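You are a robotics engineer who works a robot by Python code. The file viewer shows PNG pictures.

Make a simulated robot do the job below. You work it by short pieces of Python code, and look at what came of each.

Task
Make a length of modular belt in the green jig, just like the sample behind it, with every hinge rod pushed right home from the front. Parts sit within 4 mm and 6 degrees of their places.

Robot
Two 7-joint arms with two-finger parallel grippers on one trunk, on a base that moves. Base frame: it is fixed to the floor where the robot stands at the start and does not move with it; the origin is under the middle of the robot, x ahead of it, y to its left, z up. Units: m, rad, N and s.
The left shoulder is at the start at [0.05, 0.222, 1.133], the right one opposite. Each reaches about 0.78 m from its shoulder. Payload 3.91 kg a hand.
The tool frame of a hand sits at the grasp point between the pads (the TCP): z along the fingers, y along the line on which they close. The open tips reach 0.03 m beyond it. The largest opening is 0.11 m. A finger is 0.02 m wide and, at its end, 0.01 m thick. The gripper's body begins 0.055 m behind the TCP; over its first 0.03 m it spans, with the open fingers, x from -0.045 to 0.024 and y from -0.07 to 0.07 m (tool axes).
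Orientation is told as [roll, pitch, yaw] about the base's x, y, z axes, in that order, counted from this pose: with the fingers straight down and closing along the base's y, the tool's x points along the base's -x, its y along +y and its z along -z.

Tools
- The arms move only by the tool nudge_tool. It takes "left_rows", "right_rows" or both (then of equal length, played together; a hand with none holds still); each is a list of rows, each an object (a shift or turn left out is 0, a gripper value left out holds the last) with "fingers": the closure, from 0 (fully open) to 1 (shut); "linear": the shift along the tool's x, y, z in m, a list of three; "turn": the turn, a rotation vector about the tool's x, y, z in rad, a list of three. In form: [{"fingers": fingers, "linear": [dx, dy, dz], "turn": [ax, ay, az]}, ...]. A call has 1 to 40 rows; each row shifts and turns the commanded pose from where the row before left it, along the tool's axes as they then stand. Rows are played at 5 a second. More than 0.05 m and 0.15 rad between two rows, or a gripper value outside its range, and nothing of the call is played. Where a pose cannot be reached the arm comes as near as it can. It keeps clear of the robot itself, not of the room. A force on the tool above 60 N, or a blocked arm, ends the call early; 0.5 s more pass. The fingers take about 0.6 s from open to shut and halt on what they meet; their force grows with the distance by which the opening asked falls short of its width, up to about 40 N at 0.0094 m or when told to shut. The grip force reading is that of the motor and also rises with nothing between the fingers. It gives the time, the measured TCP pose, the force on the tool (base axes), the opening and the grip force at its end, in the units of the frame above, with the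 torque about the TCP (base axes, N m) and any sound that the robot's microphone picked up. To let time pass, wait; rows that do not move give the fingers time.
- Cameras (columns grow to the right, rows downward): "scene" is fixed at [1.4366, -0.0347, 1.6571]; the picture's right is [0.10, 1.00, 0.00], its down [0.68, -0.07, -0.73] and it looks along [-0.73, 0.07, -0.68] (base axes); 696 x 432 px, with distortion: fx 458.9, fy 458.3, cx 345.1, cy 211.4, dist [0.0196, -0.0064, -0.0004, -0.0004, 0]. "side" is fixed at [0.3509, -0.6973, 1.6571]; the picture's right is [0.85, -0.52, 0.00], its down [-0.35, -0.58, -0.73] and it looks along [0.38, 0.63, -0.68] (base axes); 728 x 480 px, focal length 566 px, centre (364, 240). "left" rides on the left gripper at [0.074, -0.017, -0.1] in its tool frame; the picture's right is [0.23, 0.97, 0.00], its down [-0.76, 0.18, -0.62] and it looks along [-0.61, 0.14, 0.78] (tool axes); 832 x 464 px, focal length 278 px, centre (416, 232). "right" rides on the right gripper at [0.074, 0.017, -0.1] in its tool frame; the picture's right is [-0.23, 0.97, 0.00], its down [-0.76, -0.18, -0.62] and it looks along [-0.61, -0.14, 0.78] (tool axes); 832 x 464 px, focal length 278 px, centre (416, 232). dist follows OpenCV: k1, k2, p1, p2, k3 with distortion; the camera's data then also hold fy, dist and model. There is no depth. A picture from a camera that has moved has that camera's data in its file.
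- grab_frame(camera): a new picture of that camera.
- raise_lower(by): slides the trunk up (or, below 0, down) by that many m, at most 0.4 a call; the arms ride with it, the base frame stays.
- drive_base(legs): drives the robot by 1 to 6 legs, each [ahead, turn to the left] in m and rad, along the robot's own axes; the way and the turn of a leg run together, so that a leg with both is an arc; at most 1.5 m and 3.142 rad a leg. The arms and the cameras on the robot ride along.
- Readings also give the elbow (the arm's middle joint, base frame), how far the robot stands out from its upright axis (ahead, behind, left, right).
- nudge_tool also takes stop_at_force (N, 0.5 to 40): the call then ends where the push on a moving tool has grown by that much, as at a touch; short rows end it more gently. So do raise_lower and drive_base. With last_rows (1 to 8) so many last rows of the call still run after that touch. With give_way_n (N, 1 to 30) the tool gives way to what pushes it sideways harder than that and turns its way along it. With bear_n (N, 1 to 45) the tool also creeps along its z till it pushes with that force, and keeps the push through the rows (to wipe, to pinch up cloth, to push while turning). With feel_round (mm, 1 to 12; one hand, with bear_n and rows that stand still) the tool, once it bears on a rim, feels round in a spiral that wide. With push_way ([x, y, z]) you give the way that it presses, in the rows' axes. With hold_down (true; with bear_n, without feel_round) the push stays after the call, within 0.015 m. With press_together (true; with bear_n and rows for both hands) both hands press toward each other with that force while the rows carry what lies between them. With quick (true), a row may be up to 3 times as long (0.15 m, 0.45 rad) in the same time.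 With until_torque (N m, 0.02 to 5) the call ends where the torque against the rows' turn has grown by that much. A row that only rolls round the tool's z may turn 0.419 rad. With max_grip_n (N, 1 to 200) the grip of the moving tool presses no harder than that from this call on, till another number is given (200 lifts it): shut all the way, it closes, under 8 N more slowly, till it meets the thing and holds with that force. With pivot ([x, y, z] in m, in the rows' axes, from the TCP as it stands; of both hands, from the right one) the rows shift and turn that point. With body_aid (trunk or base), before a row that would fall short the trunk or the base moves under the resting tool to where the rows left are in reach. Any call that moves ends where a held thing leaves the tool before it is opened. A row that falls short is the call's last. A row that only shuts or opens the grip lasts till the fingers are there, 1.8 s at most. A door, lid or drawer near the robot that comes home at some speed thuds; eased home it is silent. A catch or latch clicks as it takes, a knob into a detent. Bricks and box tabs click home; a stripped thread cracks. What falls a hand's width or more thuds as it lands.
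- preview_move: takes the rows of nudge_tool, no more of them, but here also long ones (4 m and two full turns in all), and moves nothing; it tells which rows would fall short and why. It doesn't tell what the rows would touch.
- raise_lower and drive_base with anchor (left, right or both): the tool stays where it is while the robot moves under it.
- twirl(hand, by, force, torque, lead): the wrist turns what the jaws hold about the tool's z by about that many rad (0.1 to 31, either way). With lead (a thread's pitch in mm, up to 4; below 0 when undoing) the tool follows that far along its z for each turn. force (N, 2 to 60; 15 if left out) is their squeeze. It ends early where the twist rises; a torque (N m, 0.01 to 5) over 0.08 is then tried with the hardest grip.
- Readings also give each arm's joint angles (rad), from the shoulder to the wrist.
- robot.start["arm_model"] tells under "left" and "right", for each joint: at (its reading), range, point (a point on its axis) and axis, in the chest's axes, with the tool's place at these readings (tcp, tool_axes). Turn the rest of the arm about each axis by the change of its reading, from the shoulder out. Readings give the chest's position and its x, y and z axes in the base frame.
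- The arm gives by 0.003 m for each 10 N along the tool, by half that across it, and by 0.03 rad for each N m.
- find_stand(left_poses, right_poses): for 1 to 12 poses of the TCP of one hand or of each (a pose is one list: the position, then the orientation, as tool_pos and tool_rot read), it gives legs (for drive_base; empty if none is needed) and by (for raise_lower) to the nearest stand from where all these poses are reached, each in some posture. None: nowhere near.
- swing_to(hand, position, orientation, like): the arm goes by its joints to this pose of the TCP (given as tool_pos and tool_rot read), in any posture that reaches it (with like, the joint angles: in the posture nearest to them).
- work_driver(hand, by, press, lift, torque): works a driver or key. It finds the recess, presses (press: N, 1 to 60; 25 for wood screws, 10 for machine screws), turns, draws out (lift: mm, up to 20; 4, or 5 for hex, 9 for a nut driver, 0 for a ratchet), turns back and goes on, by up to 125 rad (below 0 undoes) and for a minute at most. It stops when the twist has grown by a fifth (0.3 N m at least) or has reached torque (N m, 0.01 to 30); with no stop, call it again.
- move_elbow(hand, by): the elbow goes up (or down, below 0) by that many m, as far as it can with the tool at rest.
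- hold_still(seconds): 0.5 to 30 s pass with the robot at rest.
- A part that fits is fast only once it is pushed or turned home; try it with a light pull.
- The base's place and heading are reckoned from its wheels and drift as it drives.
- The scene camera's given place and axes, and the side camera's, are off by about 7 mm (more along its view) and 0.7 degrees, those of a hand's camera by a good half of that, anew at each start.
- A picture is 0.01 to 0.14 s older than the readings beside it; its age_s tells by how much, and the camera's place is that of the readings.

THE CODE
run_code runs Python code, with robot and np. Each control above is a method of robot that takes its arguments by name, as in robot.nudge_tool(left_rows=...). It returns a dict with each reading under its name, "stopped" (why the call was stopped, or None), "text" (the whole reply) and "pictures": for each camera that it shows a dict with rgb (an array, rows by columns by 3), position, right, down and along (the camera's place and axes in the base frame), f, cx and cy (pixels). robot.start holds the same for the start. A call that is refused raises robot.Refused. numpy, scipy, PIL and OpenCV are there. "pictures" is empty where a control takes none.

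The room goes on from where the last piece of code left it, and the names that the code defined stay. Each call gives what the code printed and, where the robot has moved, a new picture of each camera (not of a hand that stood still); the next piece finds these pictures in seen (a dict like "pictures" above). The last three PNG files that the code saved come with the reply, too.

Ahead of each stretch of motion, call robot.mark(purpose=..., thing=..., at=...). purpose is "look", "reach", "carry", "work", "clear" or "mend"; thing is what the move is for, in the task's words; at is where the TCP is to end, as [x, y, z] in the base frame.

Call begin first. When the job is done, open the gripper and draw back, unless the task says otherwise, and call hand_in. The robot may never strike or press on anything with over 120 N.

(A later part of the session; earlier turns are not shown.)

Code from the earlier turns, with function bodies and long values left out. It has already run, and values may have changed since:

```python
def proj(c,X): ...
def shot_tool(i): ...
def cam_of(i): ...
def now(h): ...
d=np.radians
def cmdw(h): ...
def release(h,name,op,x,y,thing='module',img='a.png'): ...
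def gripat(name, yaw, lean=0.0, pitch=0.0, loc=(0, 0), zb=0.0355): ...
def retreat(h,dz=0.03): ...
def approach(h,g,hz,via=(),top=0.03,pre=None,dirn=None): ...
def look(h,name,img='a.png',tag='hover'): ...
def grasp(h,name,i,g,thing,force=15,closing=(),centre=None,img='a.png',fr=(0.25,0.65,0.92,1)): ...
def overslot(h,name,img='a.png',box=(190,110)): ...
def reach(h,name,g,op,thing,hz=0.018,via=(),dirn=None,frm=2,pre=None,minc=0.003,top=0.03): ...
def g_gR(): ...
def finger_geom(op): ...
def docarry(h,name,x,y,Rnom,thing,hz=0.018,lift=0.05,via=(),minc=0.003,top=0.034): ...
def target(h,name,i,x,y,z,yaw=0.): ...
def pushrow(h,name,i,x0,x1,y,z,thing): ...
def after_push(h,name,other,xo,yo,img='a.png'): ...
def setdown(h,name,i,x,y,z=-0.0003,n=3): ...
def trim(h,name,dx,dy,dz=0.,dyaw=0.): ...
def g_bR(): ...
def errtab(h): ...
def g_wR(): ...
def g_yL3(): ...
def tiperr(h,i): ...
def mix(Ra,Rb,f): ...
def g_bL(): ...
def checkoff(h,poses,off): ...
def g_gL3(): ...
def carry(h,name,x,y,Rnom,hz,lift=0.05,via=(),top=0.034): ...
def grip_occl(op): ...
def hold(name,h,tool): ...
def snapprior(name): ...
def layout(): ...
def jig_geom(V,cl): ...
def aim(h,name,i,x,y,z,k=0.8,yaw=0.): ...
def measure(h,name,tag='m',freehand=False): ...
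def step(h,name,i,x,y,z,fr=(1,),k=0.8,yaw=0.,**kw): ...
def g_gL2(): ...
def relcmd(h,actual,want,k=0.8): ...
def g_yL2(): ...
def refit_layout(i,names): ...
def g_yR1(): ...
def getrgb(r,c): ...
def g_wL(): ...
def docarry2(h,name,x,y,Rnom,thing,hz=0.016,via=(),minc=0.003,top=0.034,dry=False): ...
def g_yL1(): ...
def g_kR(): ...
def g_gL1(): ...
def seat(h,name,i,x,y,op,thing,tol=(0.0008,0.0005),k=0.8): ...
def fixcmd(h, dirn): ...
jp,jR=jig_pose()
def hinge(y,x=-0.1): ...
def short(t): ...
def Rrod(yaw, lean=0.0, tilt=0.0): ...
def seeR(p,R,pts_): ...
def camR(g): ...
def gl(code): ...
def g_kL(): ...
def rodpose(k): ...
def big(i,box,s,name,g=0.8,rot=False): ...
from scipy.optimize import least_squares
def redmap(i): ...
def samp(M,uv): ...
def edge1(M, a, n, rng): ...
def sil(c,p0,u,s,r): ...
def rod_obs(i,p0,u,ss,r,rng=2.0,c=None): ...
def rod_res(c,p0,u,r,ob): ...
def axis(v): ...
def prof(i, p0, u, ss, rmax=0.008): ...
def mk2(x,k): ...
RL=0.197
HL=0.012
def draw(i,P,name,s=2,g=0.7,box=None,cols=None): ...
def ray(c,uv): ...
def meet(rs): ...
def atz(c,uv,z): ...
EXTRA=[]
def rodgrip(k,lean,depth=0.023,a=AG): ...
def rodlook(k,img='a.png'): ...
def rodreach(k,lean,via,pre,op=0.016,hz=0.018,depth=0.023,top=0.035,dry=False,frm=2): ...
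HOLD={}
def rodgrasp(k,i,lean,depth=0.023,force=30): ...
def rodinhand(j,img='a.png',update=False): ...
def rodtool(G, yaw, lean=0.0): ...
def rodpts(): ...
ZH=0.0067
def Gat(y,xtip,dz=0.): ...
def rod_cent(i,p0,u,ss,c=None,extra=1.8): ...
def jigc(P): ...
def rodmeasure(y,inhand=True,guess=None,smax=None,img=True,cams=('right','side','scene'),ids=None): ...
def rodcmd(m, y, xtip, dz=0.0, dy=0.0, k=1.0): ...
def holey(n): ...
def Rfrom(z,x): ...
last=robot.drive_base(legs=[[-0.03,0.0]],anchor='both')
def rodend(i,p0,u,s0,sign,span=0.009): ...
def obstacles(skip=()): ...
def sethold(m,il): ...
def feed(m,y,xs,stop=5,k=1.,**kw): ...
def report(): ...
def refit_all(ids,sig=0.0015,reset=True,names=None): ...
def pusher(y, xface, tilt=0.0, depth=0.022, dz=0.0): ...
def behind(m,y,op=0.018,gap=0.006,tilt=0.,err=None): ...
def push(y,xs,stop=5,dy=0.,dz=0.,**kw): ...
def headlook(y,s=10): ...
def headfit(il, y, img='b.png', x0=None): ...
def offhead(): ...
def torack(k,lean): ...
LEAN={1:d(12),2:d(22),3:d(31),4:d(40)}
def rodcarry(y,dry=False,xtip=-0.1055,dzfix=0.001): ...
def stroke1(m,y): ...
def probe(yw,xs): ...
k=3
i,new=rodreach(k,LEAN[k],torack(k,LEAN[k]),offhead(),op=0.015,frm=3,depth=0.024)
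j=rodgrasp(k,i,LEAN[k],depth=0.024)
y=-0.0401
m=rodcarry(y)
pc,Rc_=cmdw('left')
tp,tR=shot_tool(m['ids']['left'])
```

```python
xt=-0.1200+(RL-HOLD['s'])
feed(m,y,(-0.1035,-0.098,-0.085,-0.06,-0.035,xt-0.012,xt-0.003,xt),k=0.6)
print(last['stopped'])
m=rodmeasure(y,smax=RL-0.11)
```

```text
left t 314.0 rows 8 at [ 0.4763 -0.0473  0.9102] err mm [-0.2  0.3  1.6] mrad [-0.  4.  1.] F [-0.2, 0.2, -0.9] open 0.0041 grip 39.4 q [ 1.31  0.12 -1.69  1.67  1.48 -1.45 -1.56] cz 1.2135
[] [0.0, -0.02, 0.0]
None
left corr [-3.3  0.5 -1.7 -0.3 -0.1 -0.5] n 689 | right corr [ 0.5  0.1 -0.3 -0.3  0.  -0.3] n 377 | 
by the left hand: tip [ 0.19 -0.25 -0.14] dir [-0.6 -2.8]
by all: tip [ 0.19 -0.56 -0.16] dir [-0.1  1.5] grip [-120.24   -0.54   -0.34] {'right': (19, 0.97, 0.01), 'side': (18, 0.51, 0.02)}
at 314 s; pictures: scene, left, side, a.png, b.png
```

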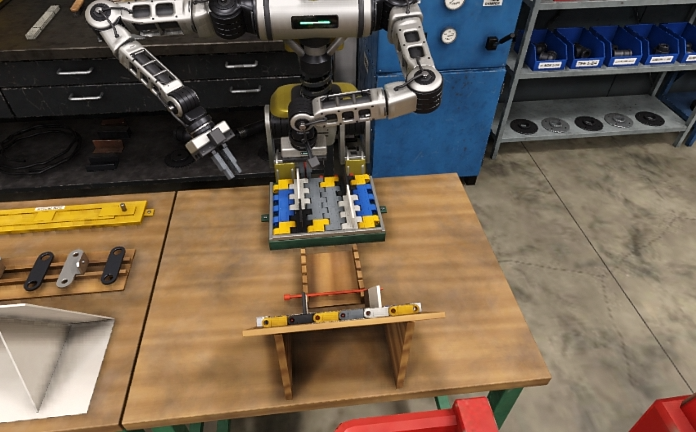

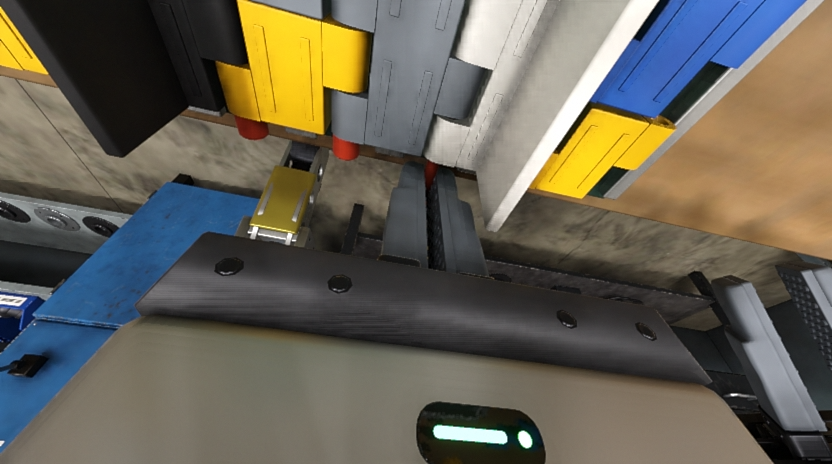

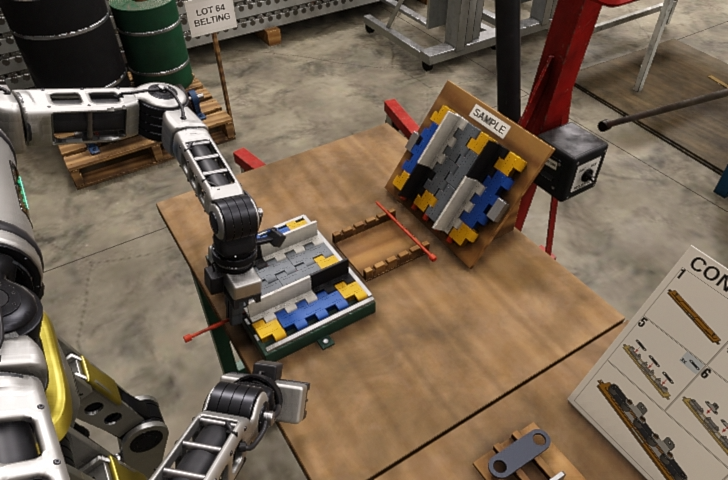

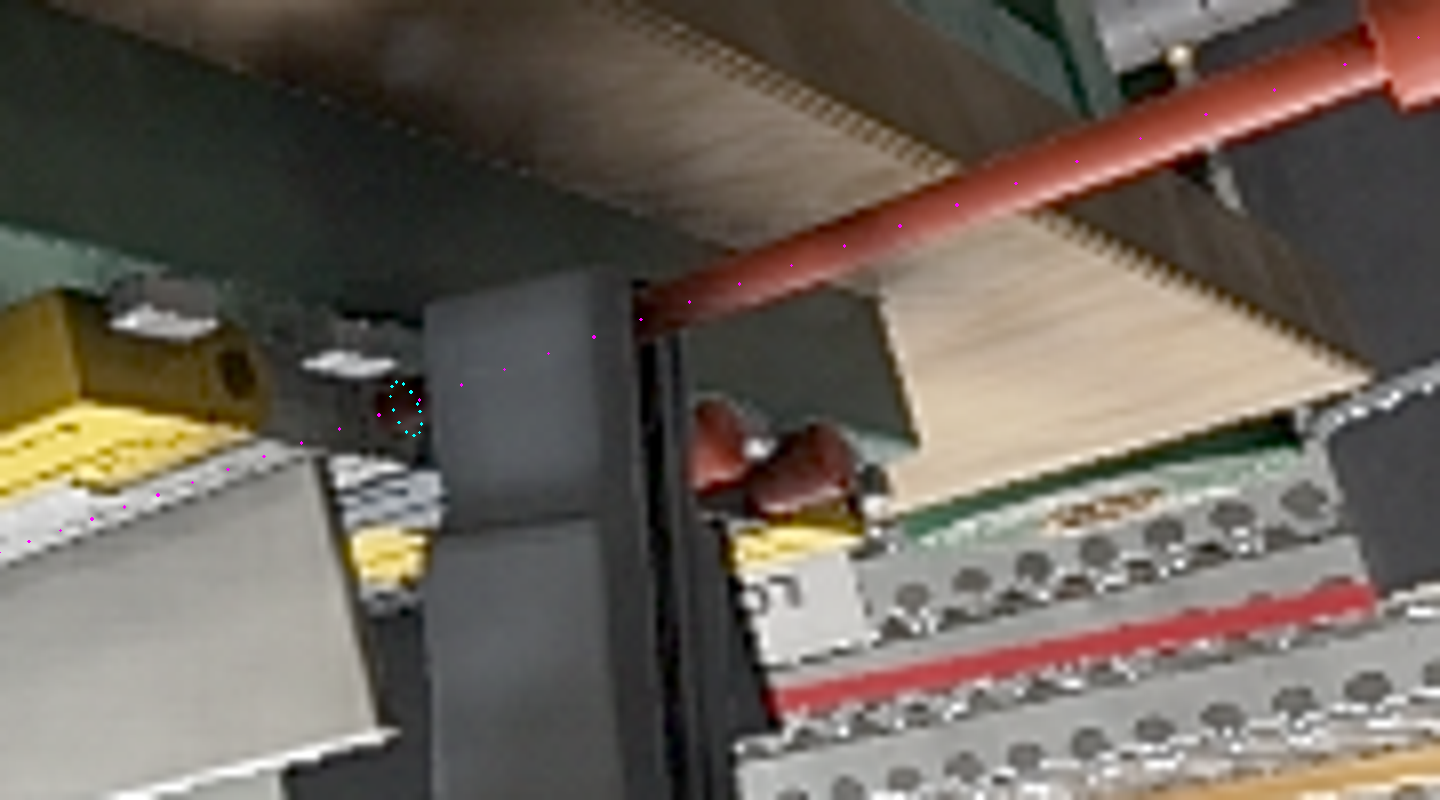

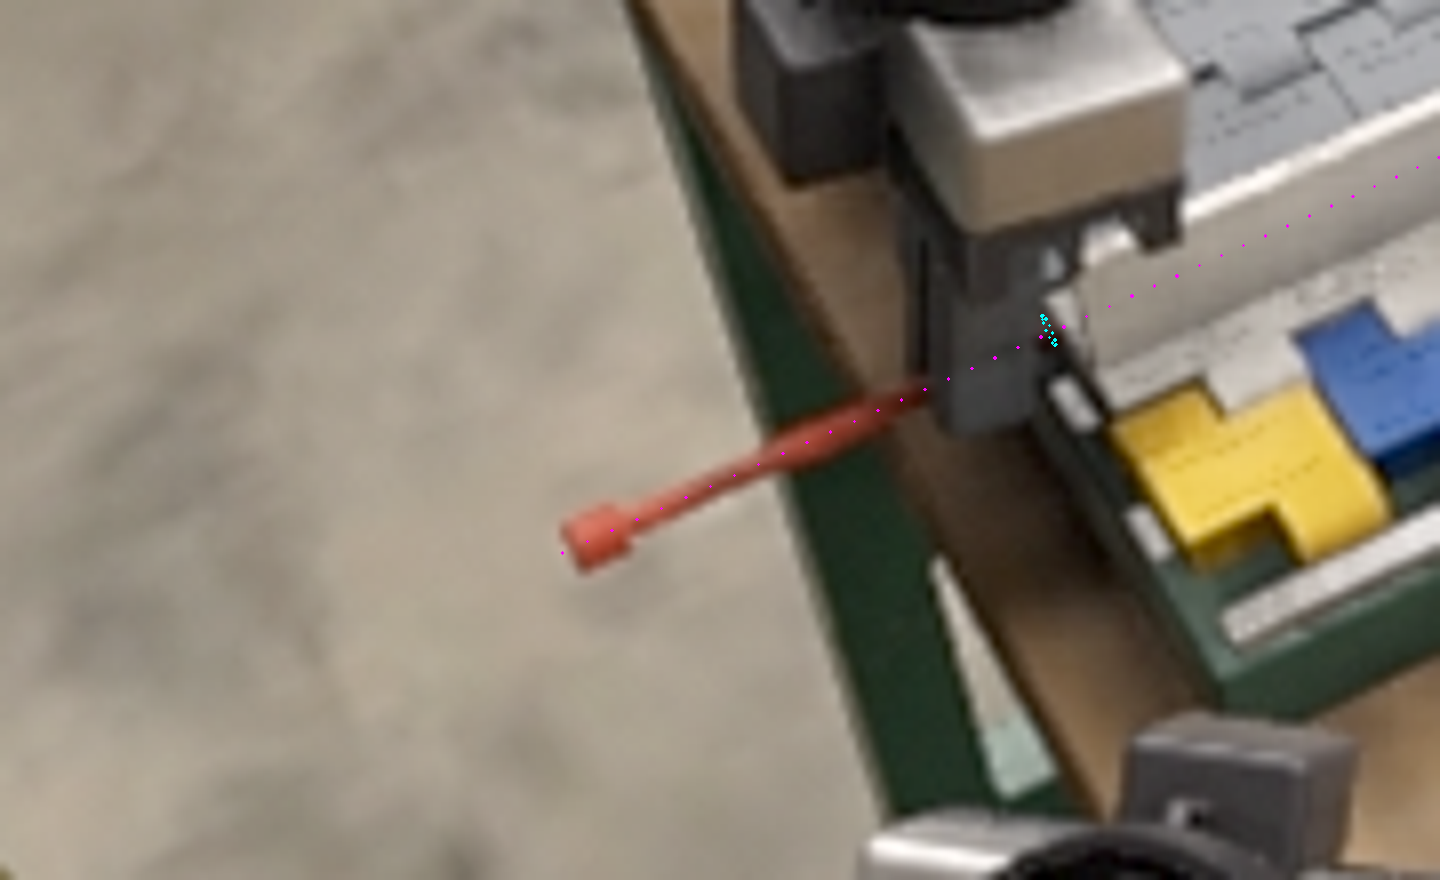

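```python
xh=behind(m,y)
push(y,(-0.205,-0.19,-0.16,-0.13,-0.117,-0.113,-0.1105,-0.1085,-0.1065,-0.1040),stop=12,dz=-0.0015)
print(last['stopped'])
ids=headlook(y); refit_all(ids,sig=0.001); print(headfit(ids['left'],y)); print([holey(n) for n in range(5)])
```

```text
head end at -208.8 err [0.  0.3 0.6]
7 every row is in reach
left t 316.6 rows 7 at [ 0.3673 -0.0489  0.9086] err mm [0.7 0.4 1.7] mrad [-1.  5.  3.] F [-0.6, 0.5, -0.9] open 0.0001 grip 21.9 q [ 1.3   0.03 -1.82  2.06  1.22 -1.48 -1.04] cz 1.2141
left t 321.8 rows 10 at [ 0.4731 -0.047   0.9061] err mm [-4.3  0.4  0.7] mrad [-1. 16. -5.] F [-11.3, 2.0, 1.2] open 0.0001 grip 21.1 q [ 1.35  0.12 -1.76  1.78  1.32 -1.41 -1.42] cz 1.2143
[] face at -108.3
None
n 2925 median |r| 0.24 px
yL2(+1.6,+1.0,+4) bL(+2.1,+0.7,-0) yL3(+0.9,+0.1,+3) kL(+2.0,+0.2,+3) wR(+1.2,+0.4,-2) yL1(+2.7,-0.3,-0) gL2(+1.5,-0.7,-9) gL3(+0.9,+0.9,+8) gL1(+2.8,-0.9,+2) gR(+2.0,-0.2,-5) yR3(+1.0,+0.2,-5) wL(+2.0,-0.9,-3) kR(+1.0,+0.5,+6) yR1(-0.0,-0.7,+2) bR(+0.9,-0.8,-3) yR2(+0.7,+0.6,-3) 
[array([ 1.8, -0.1,  1.5,  0.3,  0.2, -0.1]), array([-0.5,  0.4,  0.1, -0. , -0.4, -0.8])]
-0.10859999999999953
[np.float64(0.0800874807458453), np.float64(0.03973319612574645), np.float64(-0.00101489673425191), np.float64(-0.04075548091244466), np.float64(-0.08071099079388047)]
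at 322 s; pictures: scene, left, side, a.png, b.png
```

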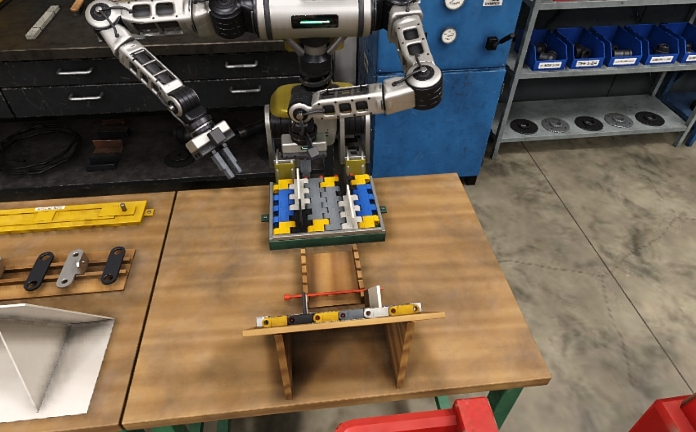

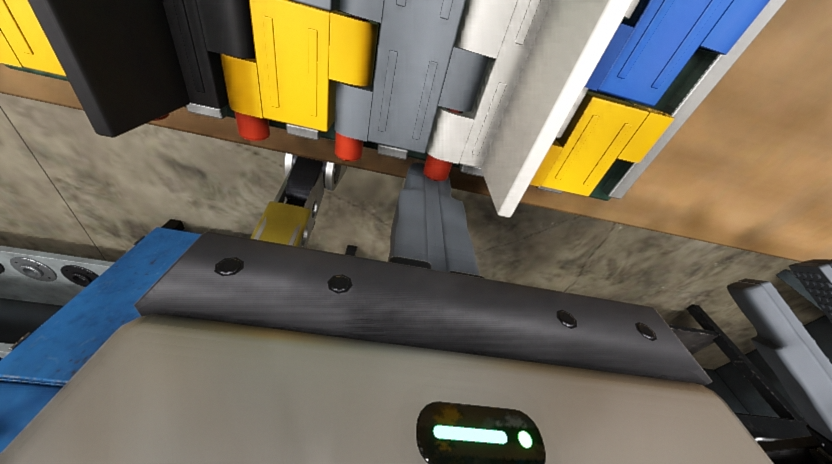

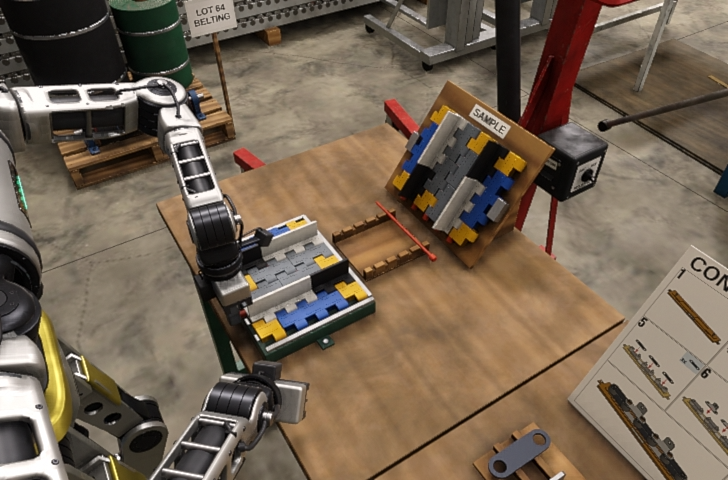

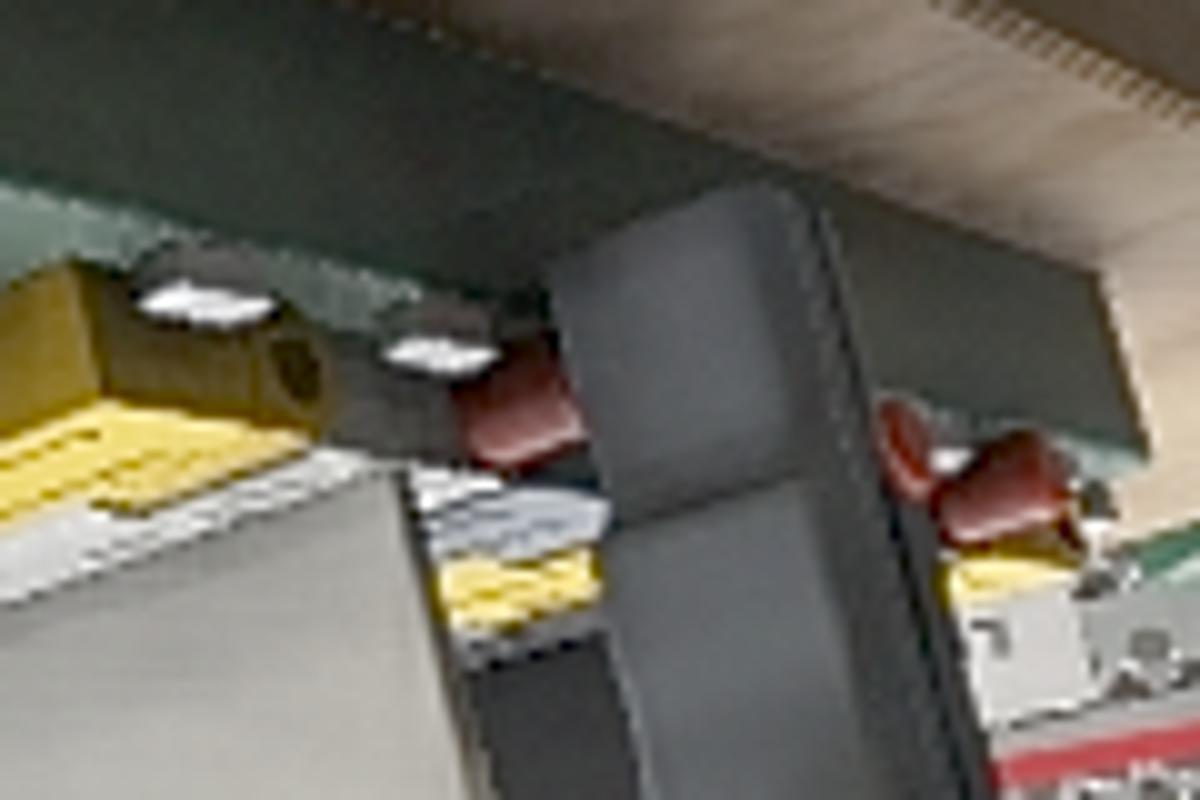

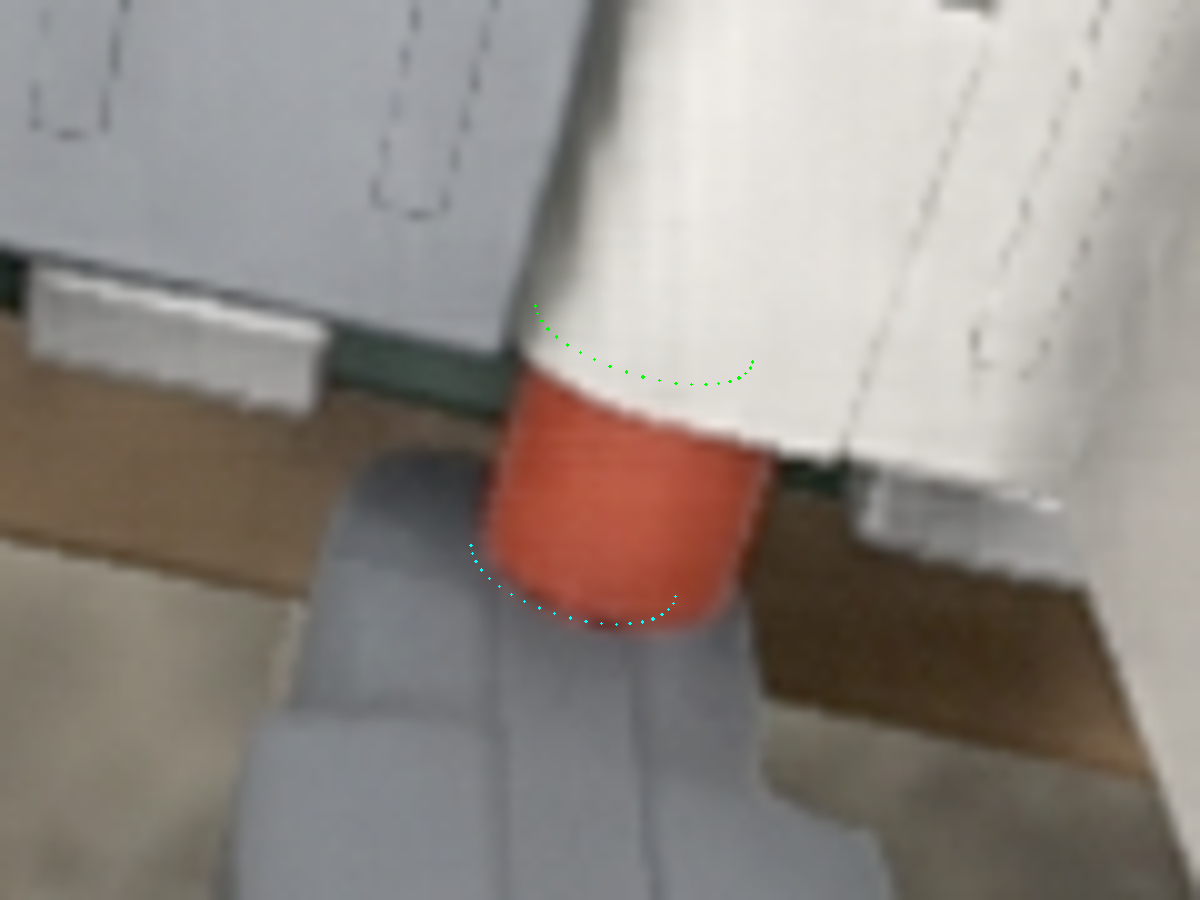

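```python
EXTRA.append(('head3',jp,jR,(-0.110,y-0.005,0.0017),(-0.097,y+0.005,0.0117)))
def ray_(i_,u_,v_):
    c=cam_of(i_); 
    # numeric ray: find two points that project to the pixel
    tp,tR=shot_tool(i_); o=tp+tR@np.array([0.074,-0.017,-0.1]); 
    r=least_squares(lambda a:(proj(c,(o+0.2*(tR@np.array([a[0],a[1],1.]))/np.linalg.norm([a[0],a[1],1.]))[None])[0]-[u_,v_]),[-0.5,0.5]).x
    dd=tR@np.array([r[0],r[1],1.]); return o,dd/np.linalg.norm(dd)
def tri(obs):
    A=np.zeros((3,3)); b=np.zeros(3)
    for o,dd in obs: M=np.eye(3)-np.outer(dd,dd); A+=M; b+=M@o
    return np.linalg.solve(A,b)
# centres of the sample's heads in shots 187, 188, 201, 202
for nm,px in dict(h1=[(187,643,94),(188,663,103),(201,590,77),(202,608,84)],h2=[(187,592,155),(188,604,169),(201,547,143),(202,558,153)]).items():
    print(nm,np.round(tri([ray_(*p) for p in px]),4))
k=4
for lean in (d(37),d(38.5),d(40)):
    try: ps=rodreach(k,lean,torack(k,lean),offhead(),op=0.014,frm=3,depth=0.025,dry=True)
    except AssertionError as e: print('no',np.degrees(lean))
    g=rodgrip(k,lean,0.025); P=np.array([g[0]+g[1]@np.array([a,b,0.03]) for a in(-0.01,0.01) for b in(-0.017,0.017)]); print(np.round(P.min(0),4),np.round(P.max(0),4))
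    B=np.array([g[0]+g[1]@np.array([a,b,c]) for a in(-0.045,0.024) for b in(-0.07,0.07) for c in (-0.055,-0.085)]); print(' body',np.round(B[B[:,0].argmax()],3),np.round(B[B[:,2].argmin()],3))
```

```text
h1 [0.9062 0.0422 0.8825]
h2 [0.9094 0.002  0.8809]
19 [('fingers', 0.0093, 'r4', 15), ('body', 0.0423, 'wR', 15)] [('fingers', 0.0029, 'r4', 0), ('body', 0.0423, 'wR', 0)] every row is in reach
[ 0.8455 -0.0277  0.8568] [ 0.8744 -0.0074  0.8801]
 body [0.867 0.021 0.974] [0.755 0.019 0.89 ]
19 [('fingers', 0.0094, 'r4', 15), ('body', 0.0385, 'wR', 14)] [('fingers', 0.0029, 'r4', 0), ('body', 0.0386, 'wR', 0)] every row is in reach
[ 0.8459 -0.0277  0.8566] [ 0.8742 -0.0074  0.8805]
 body [0.865 0.021 0.974] [0.755 0.019 0.887]
19 [('fingers', 0.0094, 'r4', 15), ('body', 0.0346, 'wR', 13)] [('fingers', 0.0029, 'r4', 0), ('body', 0.0347, 'wR', 0)] every row is in reach
[ 0.8462 -0.0277  0.8564] [ 0.8741 -0.0074  0.8809]
 body [0.862 0.021 0.975] [0.755 0.019 0.885]
at 322 s; pictures: scene, side
```

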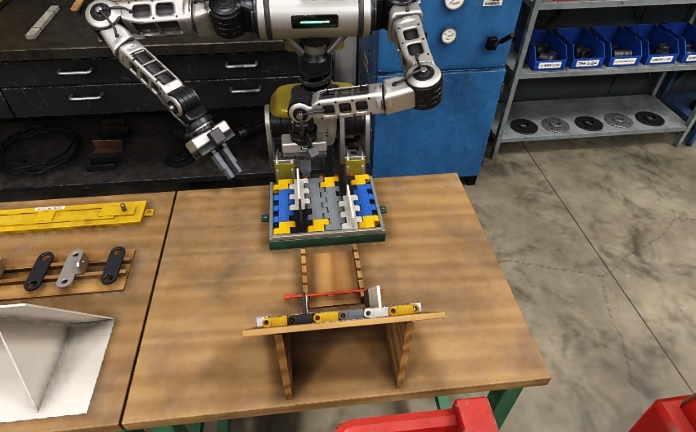

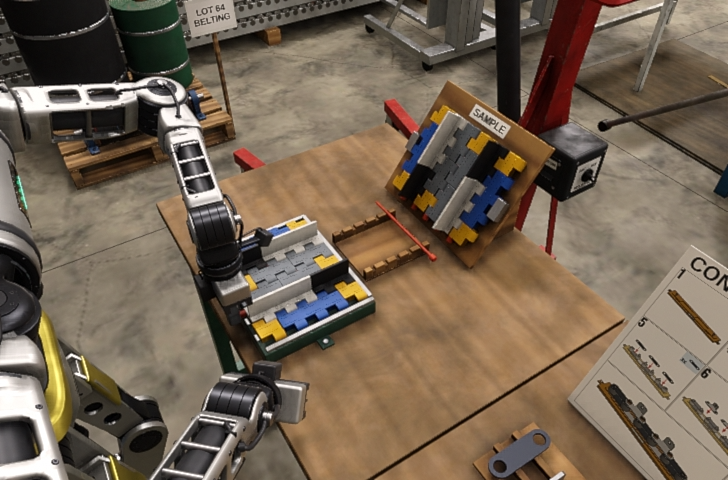

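```python
k=4; i,new=rodreach(k,LEAN[k],torack(k,LEAN[k]),offhead(),op=0.0145,frm=3,depth=0.025)
print(i,new)
```

```text
19 [('fingers', 0.0096, 'r4', 15), ('body', 0.0346, 'wR', 13)] [('fingers', 0.0032, 'r4', 0), ('body', 0.0347, 'wR', 0)] every row is in reach
left t 326.0 rows 19 at [ 0.8298 -0.0094  0.9031] err mm [ 0.1  0.5 -1.7] mrad [ 2.  4. -4.] F [0.1, 0.0, 0.0] open 0.0149 grip 0.1 q [ 1.24 -0.04 -1.54  0.65  0.87 -0.74 -0.65] cz 1.2158
shot 215 corr [0. 0. 0. 0. 0. 0.] n 0
 rod 4 n 19 dx mm 0.82 dyaw -0.6
215 [ 0.8593 -0.0937  0.8724  1.5906  0.    ]
at 326 s; pictures: scene, left, side, a.png
```

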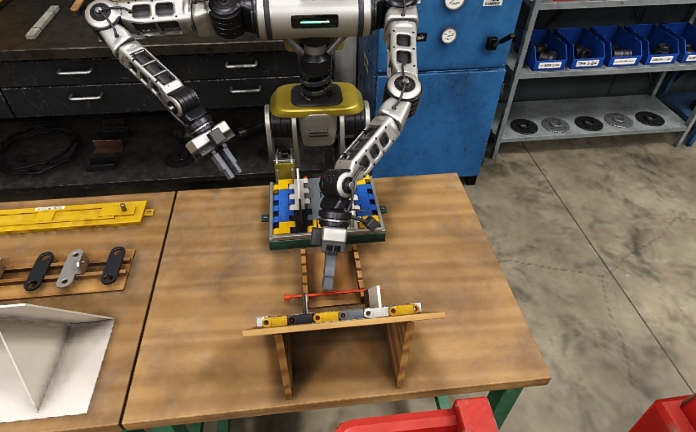

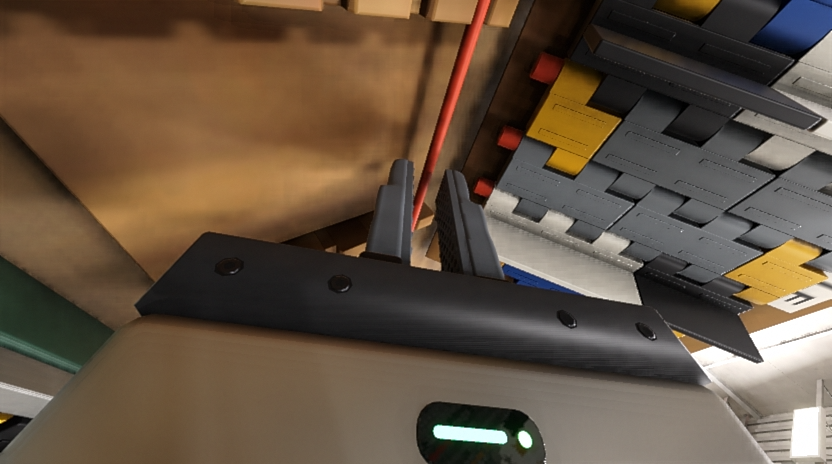

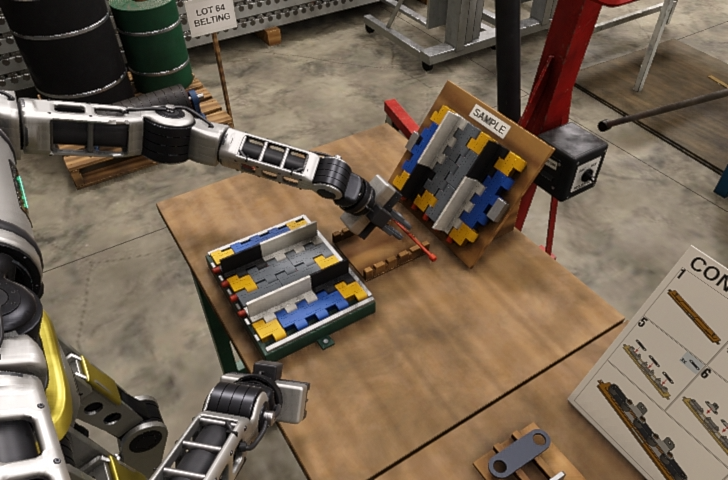

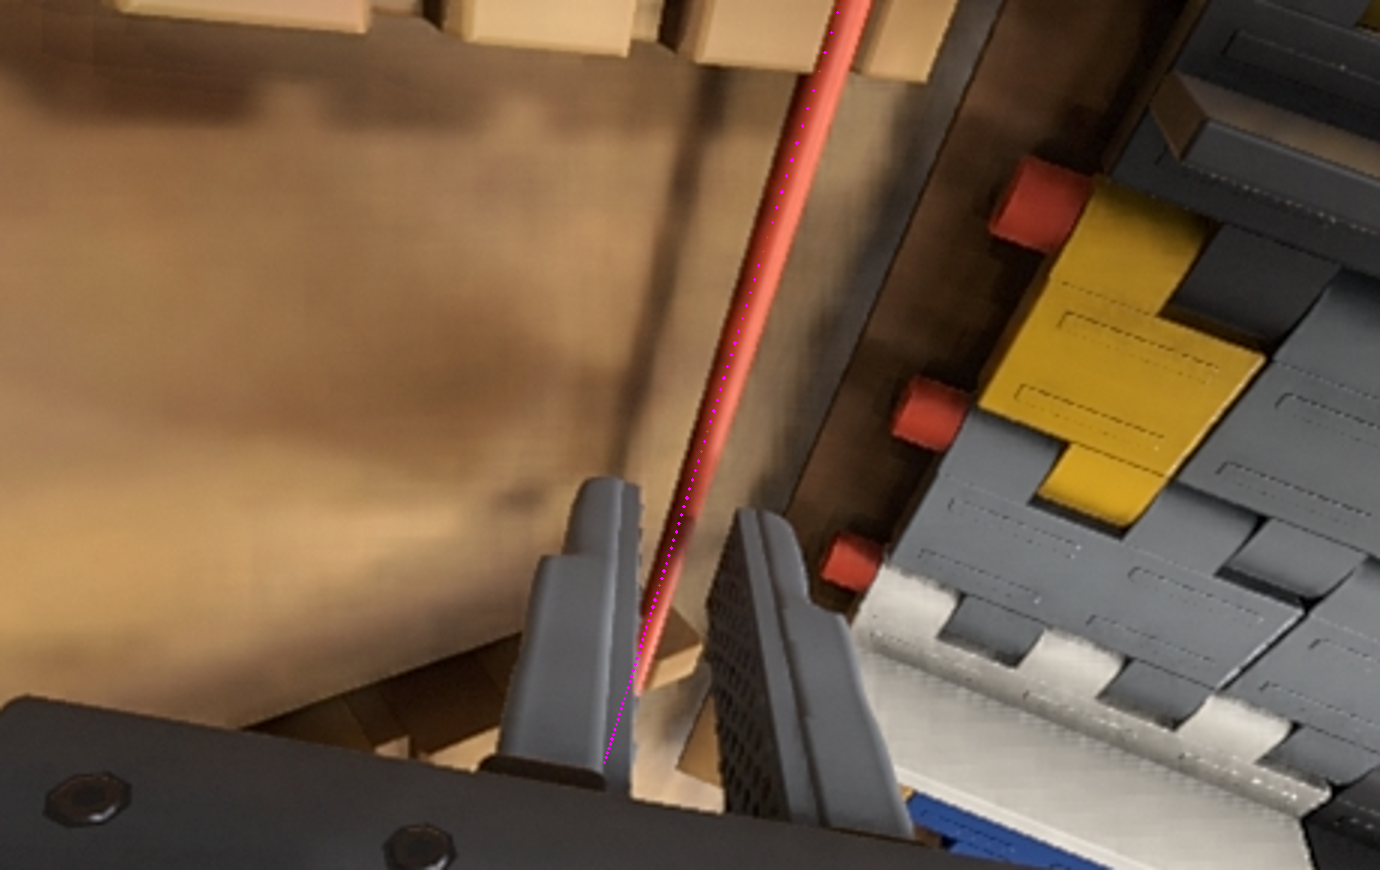

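```python
j=rodgrasp(k,i,LEAN[k],depth=0.0243); print(j,HOLD)
y=-0.0806
ps=rodcarry(y,dry=True)
# room to the right hand along the carry
pr,Rr=now('right')
RH=np.array([pr+Rr@np.array([a,b,c]) for c,A,Bs in ((0.03,(-0.01,0.01),(-0.02,0.02)),(0.,(-0.012,0.012),(-0.025,0.025)),(-0.055,(-0.045,0,0.024),np.linspace(-0.07,0.07,5)),(-0.085,(-0.045,0,0.024),np.linspace(-0.07,0.07,5)),(-0.1,(0.06,0.09),(0.0,0.04)),(-0.125,(0.06,0.09),(0.0,0.04))) for a in A for b in Bs])
def lpts(p,R):
    L=[p+R@np.array([a,b,c]) for c,A,Bs in ((0.03,(-0.01,0.01),(-0.015,0.015)),(-0.055,(-0.045,0,0.024),np.linspace(-0.07,0.07,5)),(-0.085,(-0.045,0,0.024),np.linspace(-0.07,0.07,5)),(-0.1,(0.06,0.09),(0.0,-0.04))) for a in A for b in Bs]
    return np.array(L+[p+R@(HOLD['p']+HOLD['u']*s) for s in np.linspace(-HL,RL,20)])
print([round(float(np.linalg.norm(lpts(p[0],p[1])[:,None]-RH[None],axis=2).min()),3) for p in ps])
```

```text
go 18.1 side [ 0.8 -0.6  0.8]
left t 327.9 rows 5 at [ 0.8408 -0.0124  0.8902] err mm [-1.2  1.  -1.8] mrad [ 0.  1. -1.] F [0.5, 0.2, -0.7] open 0.0043 grip 40.2 q [ 1.22 -0.17 -1.5   0.39  0.94 -0.64 -0.81] cz 1.2158
actual-want (tool axes) [ 0.4 -0.3 -0.3] [-4. -1. -3.]
rod crosses the fingers at [ 0.    0.18 24.51] s 77.4 dir [ 0.9847  0.0034 -0.1742]
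rod not seen
216 {'p': array([-0.0763,  0.    ,  0.038 ]), 'u': array([ 0.9847,  0.    , -0.1742]), 'k': 4, 's': np.float64(0.07743783967504426), 'e': array([0.    , 0.0003, 0.0006])}
22 [('fingers', 0.0246, 'wL', 11), ('body', 0.0437, 'wL', 19), ('held', 0.0057, 'yR1', 19)] every row is in reach
[0.295, 0.293, 0.293, 0.293, 0.278, 0.239, 0.202, 0.171, 0.146, 0.124, 0.113, 0.11, 0.105, 0.086, 0.059, 0.05, 0.041, 0.042, 0.041, 0.042, 0.043, 0.042]
at 328 s; pictures: scene, left, side, a.png
```

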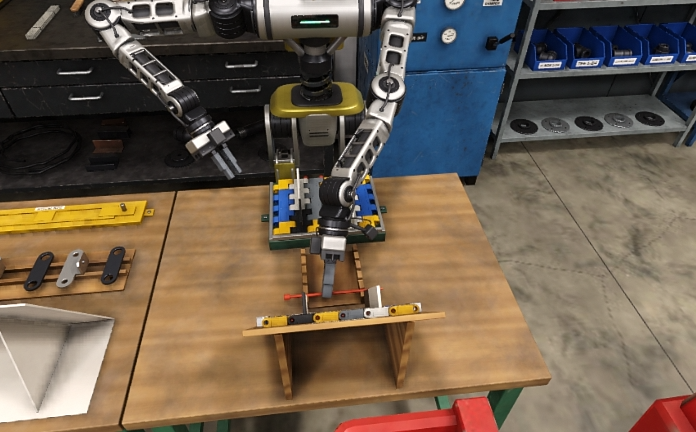

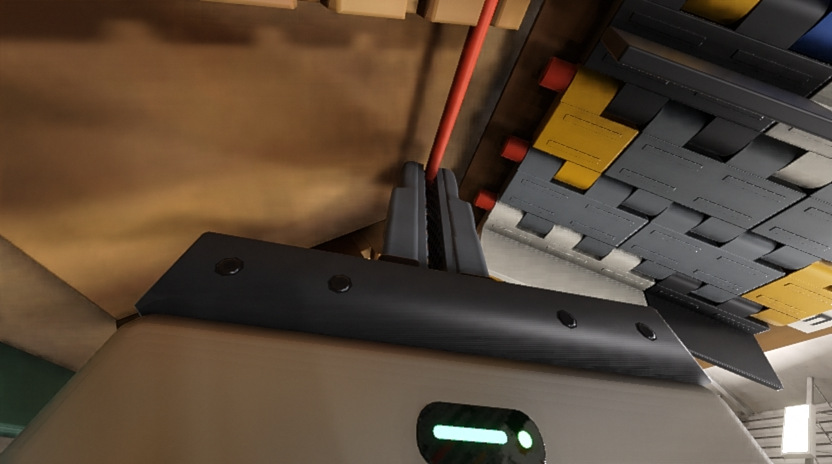

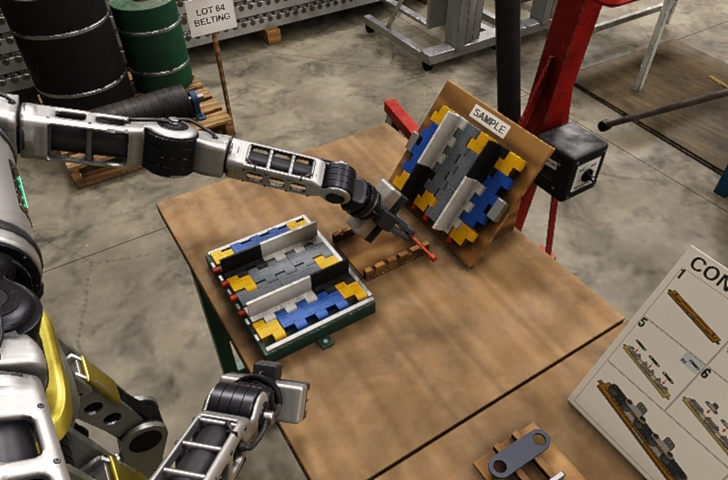

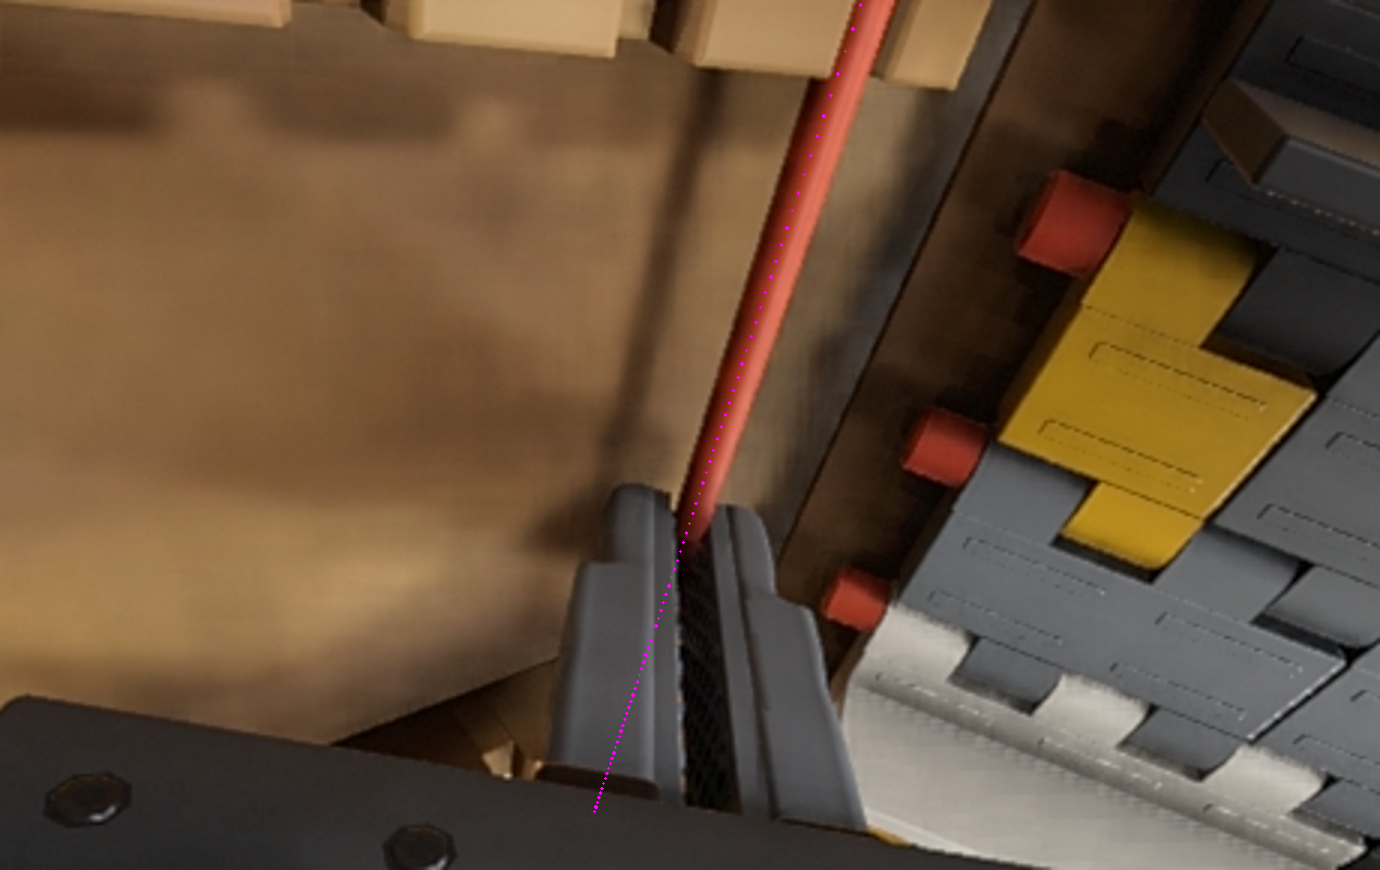

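```python
m=rodcarry(y)
pc,Rc_=cmdw('left'); tp,tR=shot_tool(m['ids']['left'])
print('cmd tip',np.round((jigc(pc+Rc_@(HOLD['p']+HOLD['u']*RL))-[0,y,ZH])*1000,2))
for kk in (1,0.6):
    p_,R_=rodcmd(m,y,-0.098,k=kk); print(kk,np.round((jigc(p_+R_@(HOLD['p']+HOLD['u']*RL))-[0,y,ZH])*1000,2),np.round((jR.T@R_@HOLD['u'])[1:]*1000,1))
```

```text
22 [('fingers', 0.0246, 'wL', 11), ('body', 0.0437, 'wL', 19), ('held', 0.0057, 'yR1', 19)] every row is in reach
left t 332.6 rows 22 at [ 0.3707 -0.0892  0.9108] err mm [-0.7  0.4  0.1] mrad [4. 2. 0.] F [0.3, 0.1, 0.3] open 0.0044 grip 39.8 q [ 1.28 -0.06 -1.75  1.84  1.41 -1.43 -1.21] cz 1.2141
left corr [0. 0. 0. 0. 0. 0.] n 0 | right corr [ 0.5 -0.1 -0.3 -0.1 -0.3 -0.4] n 407 | 
by the left hand: tip [-106.72    0.63    1.29] dir [-0.5 -1.6]
by all: tip [-106.72    0.16    1.18] dir [-2.   0.6] grip [-226.29    0.41    1.11] {'right': (38, 0.59, 0.04), 'side': (51, 0.21, -0.07), 'scene': (23, 0.21, 0.05)}
cmd tip [-105.5   -0.     1. ]
1 [-96.78  -0.16  -0.18] [ 2.  -0.6]
0.6 [-97.27  -0.1   -0.11] [ 1.2 -0.4]
at 333 s; pictures: scene, left, side, a.png, b.png
```

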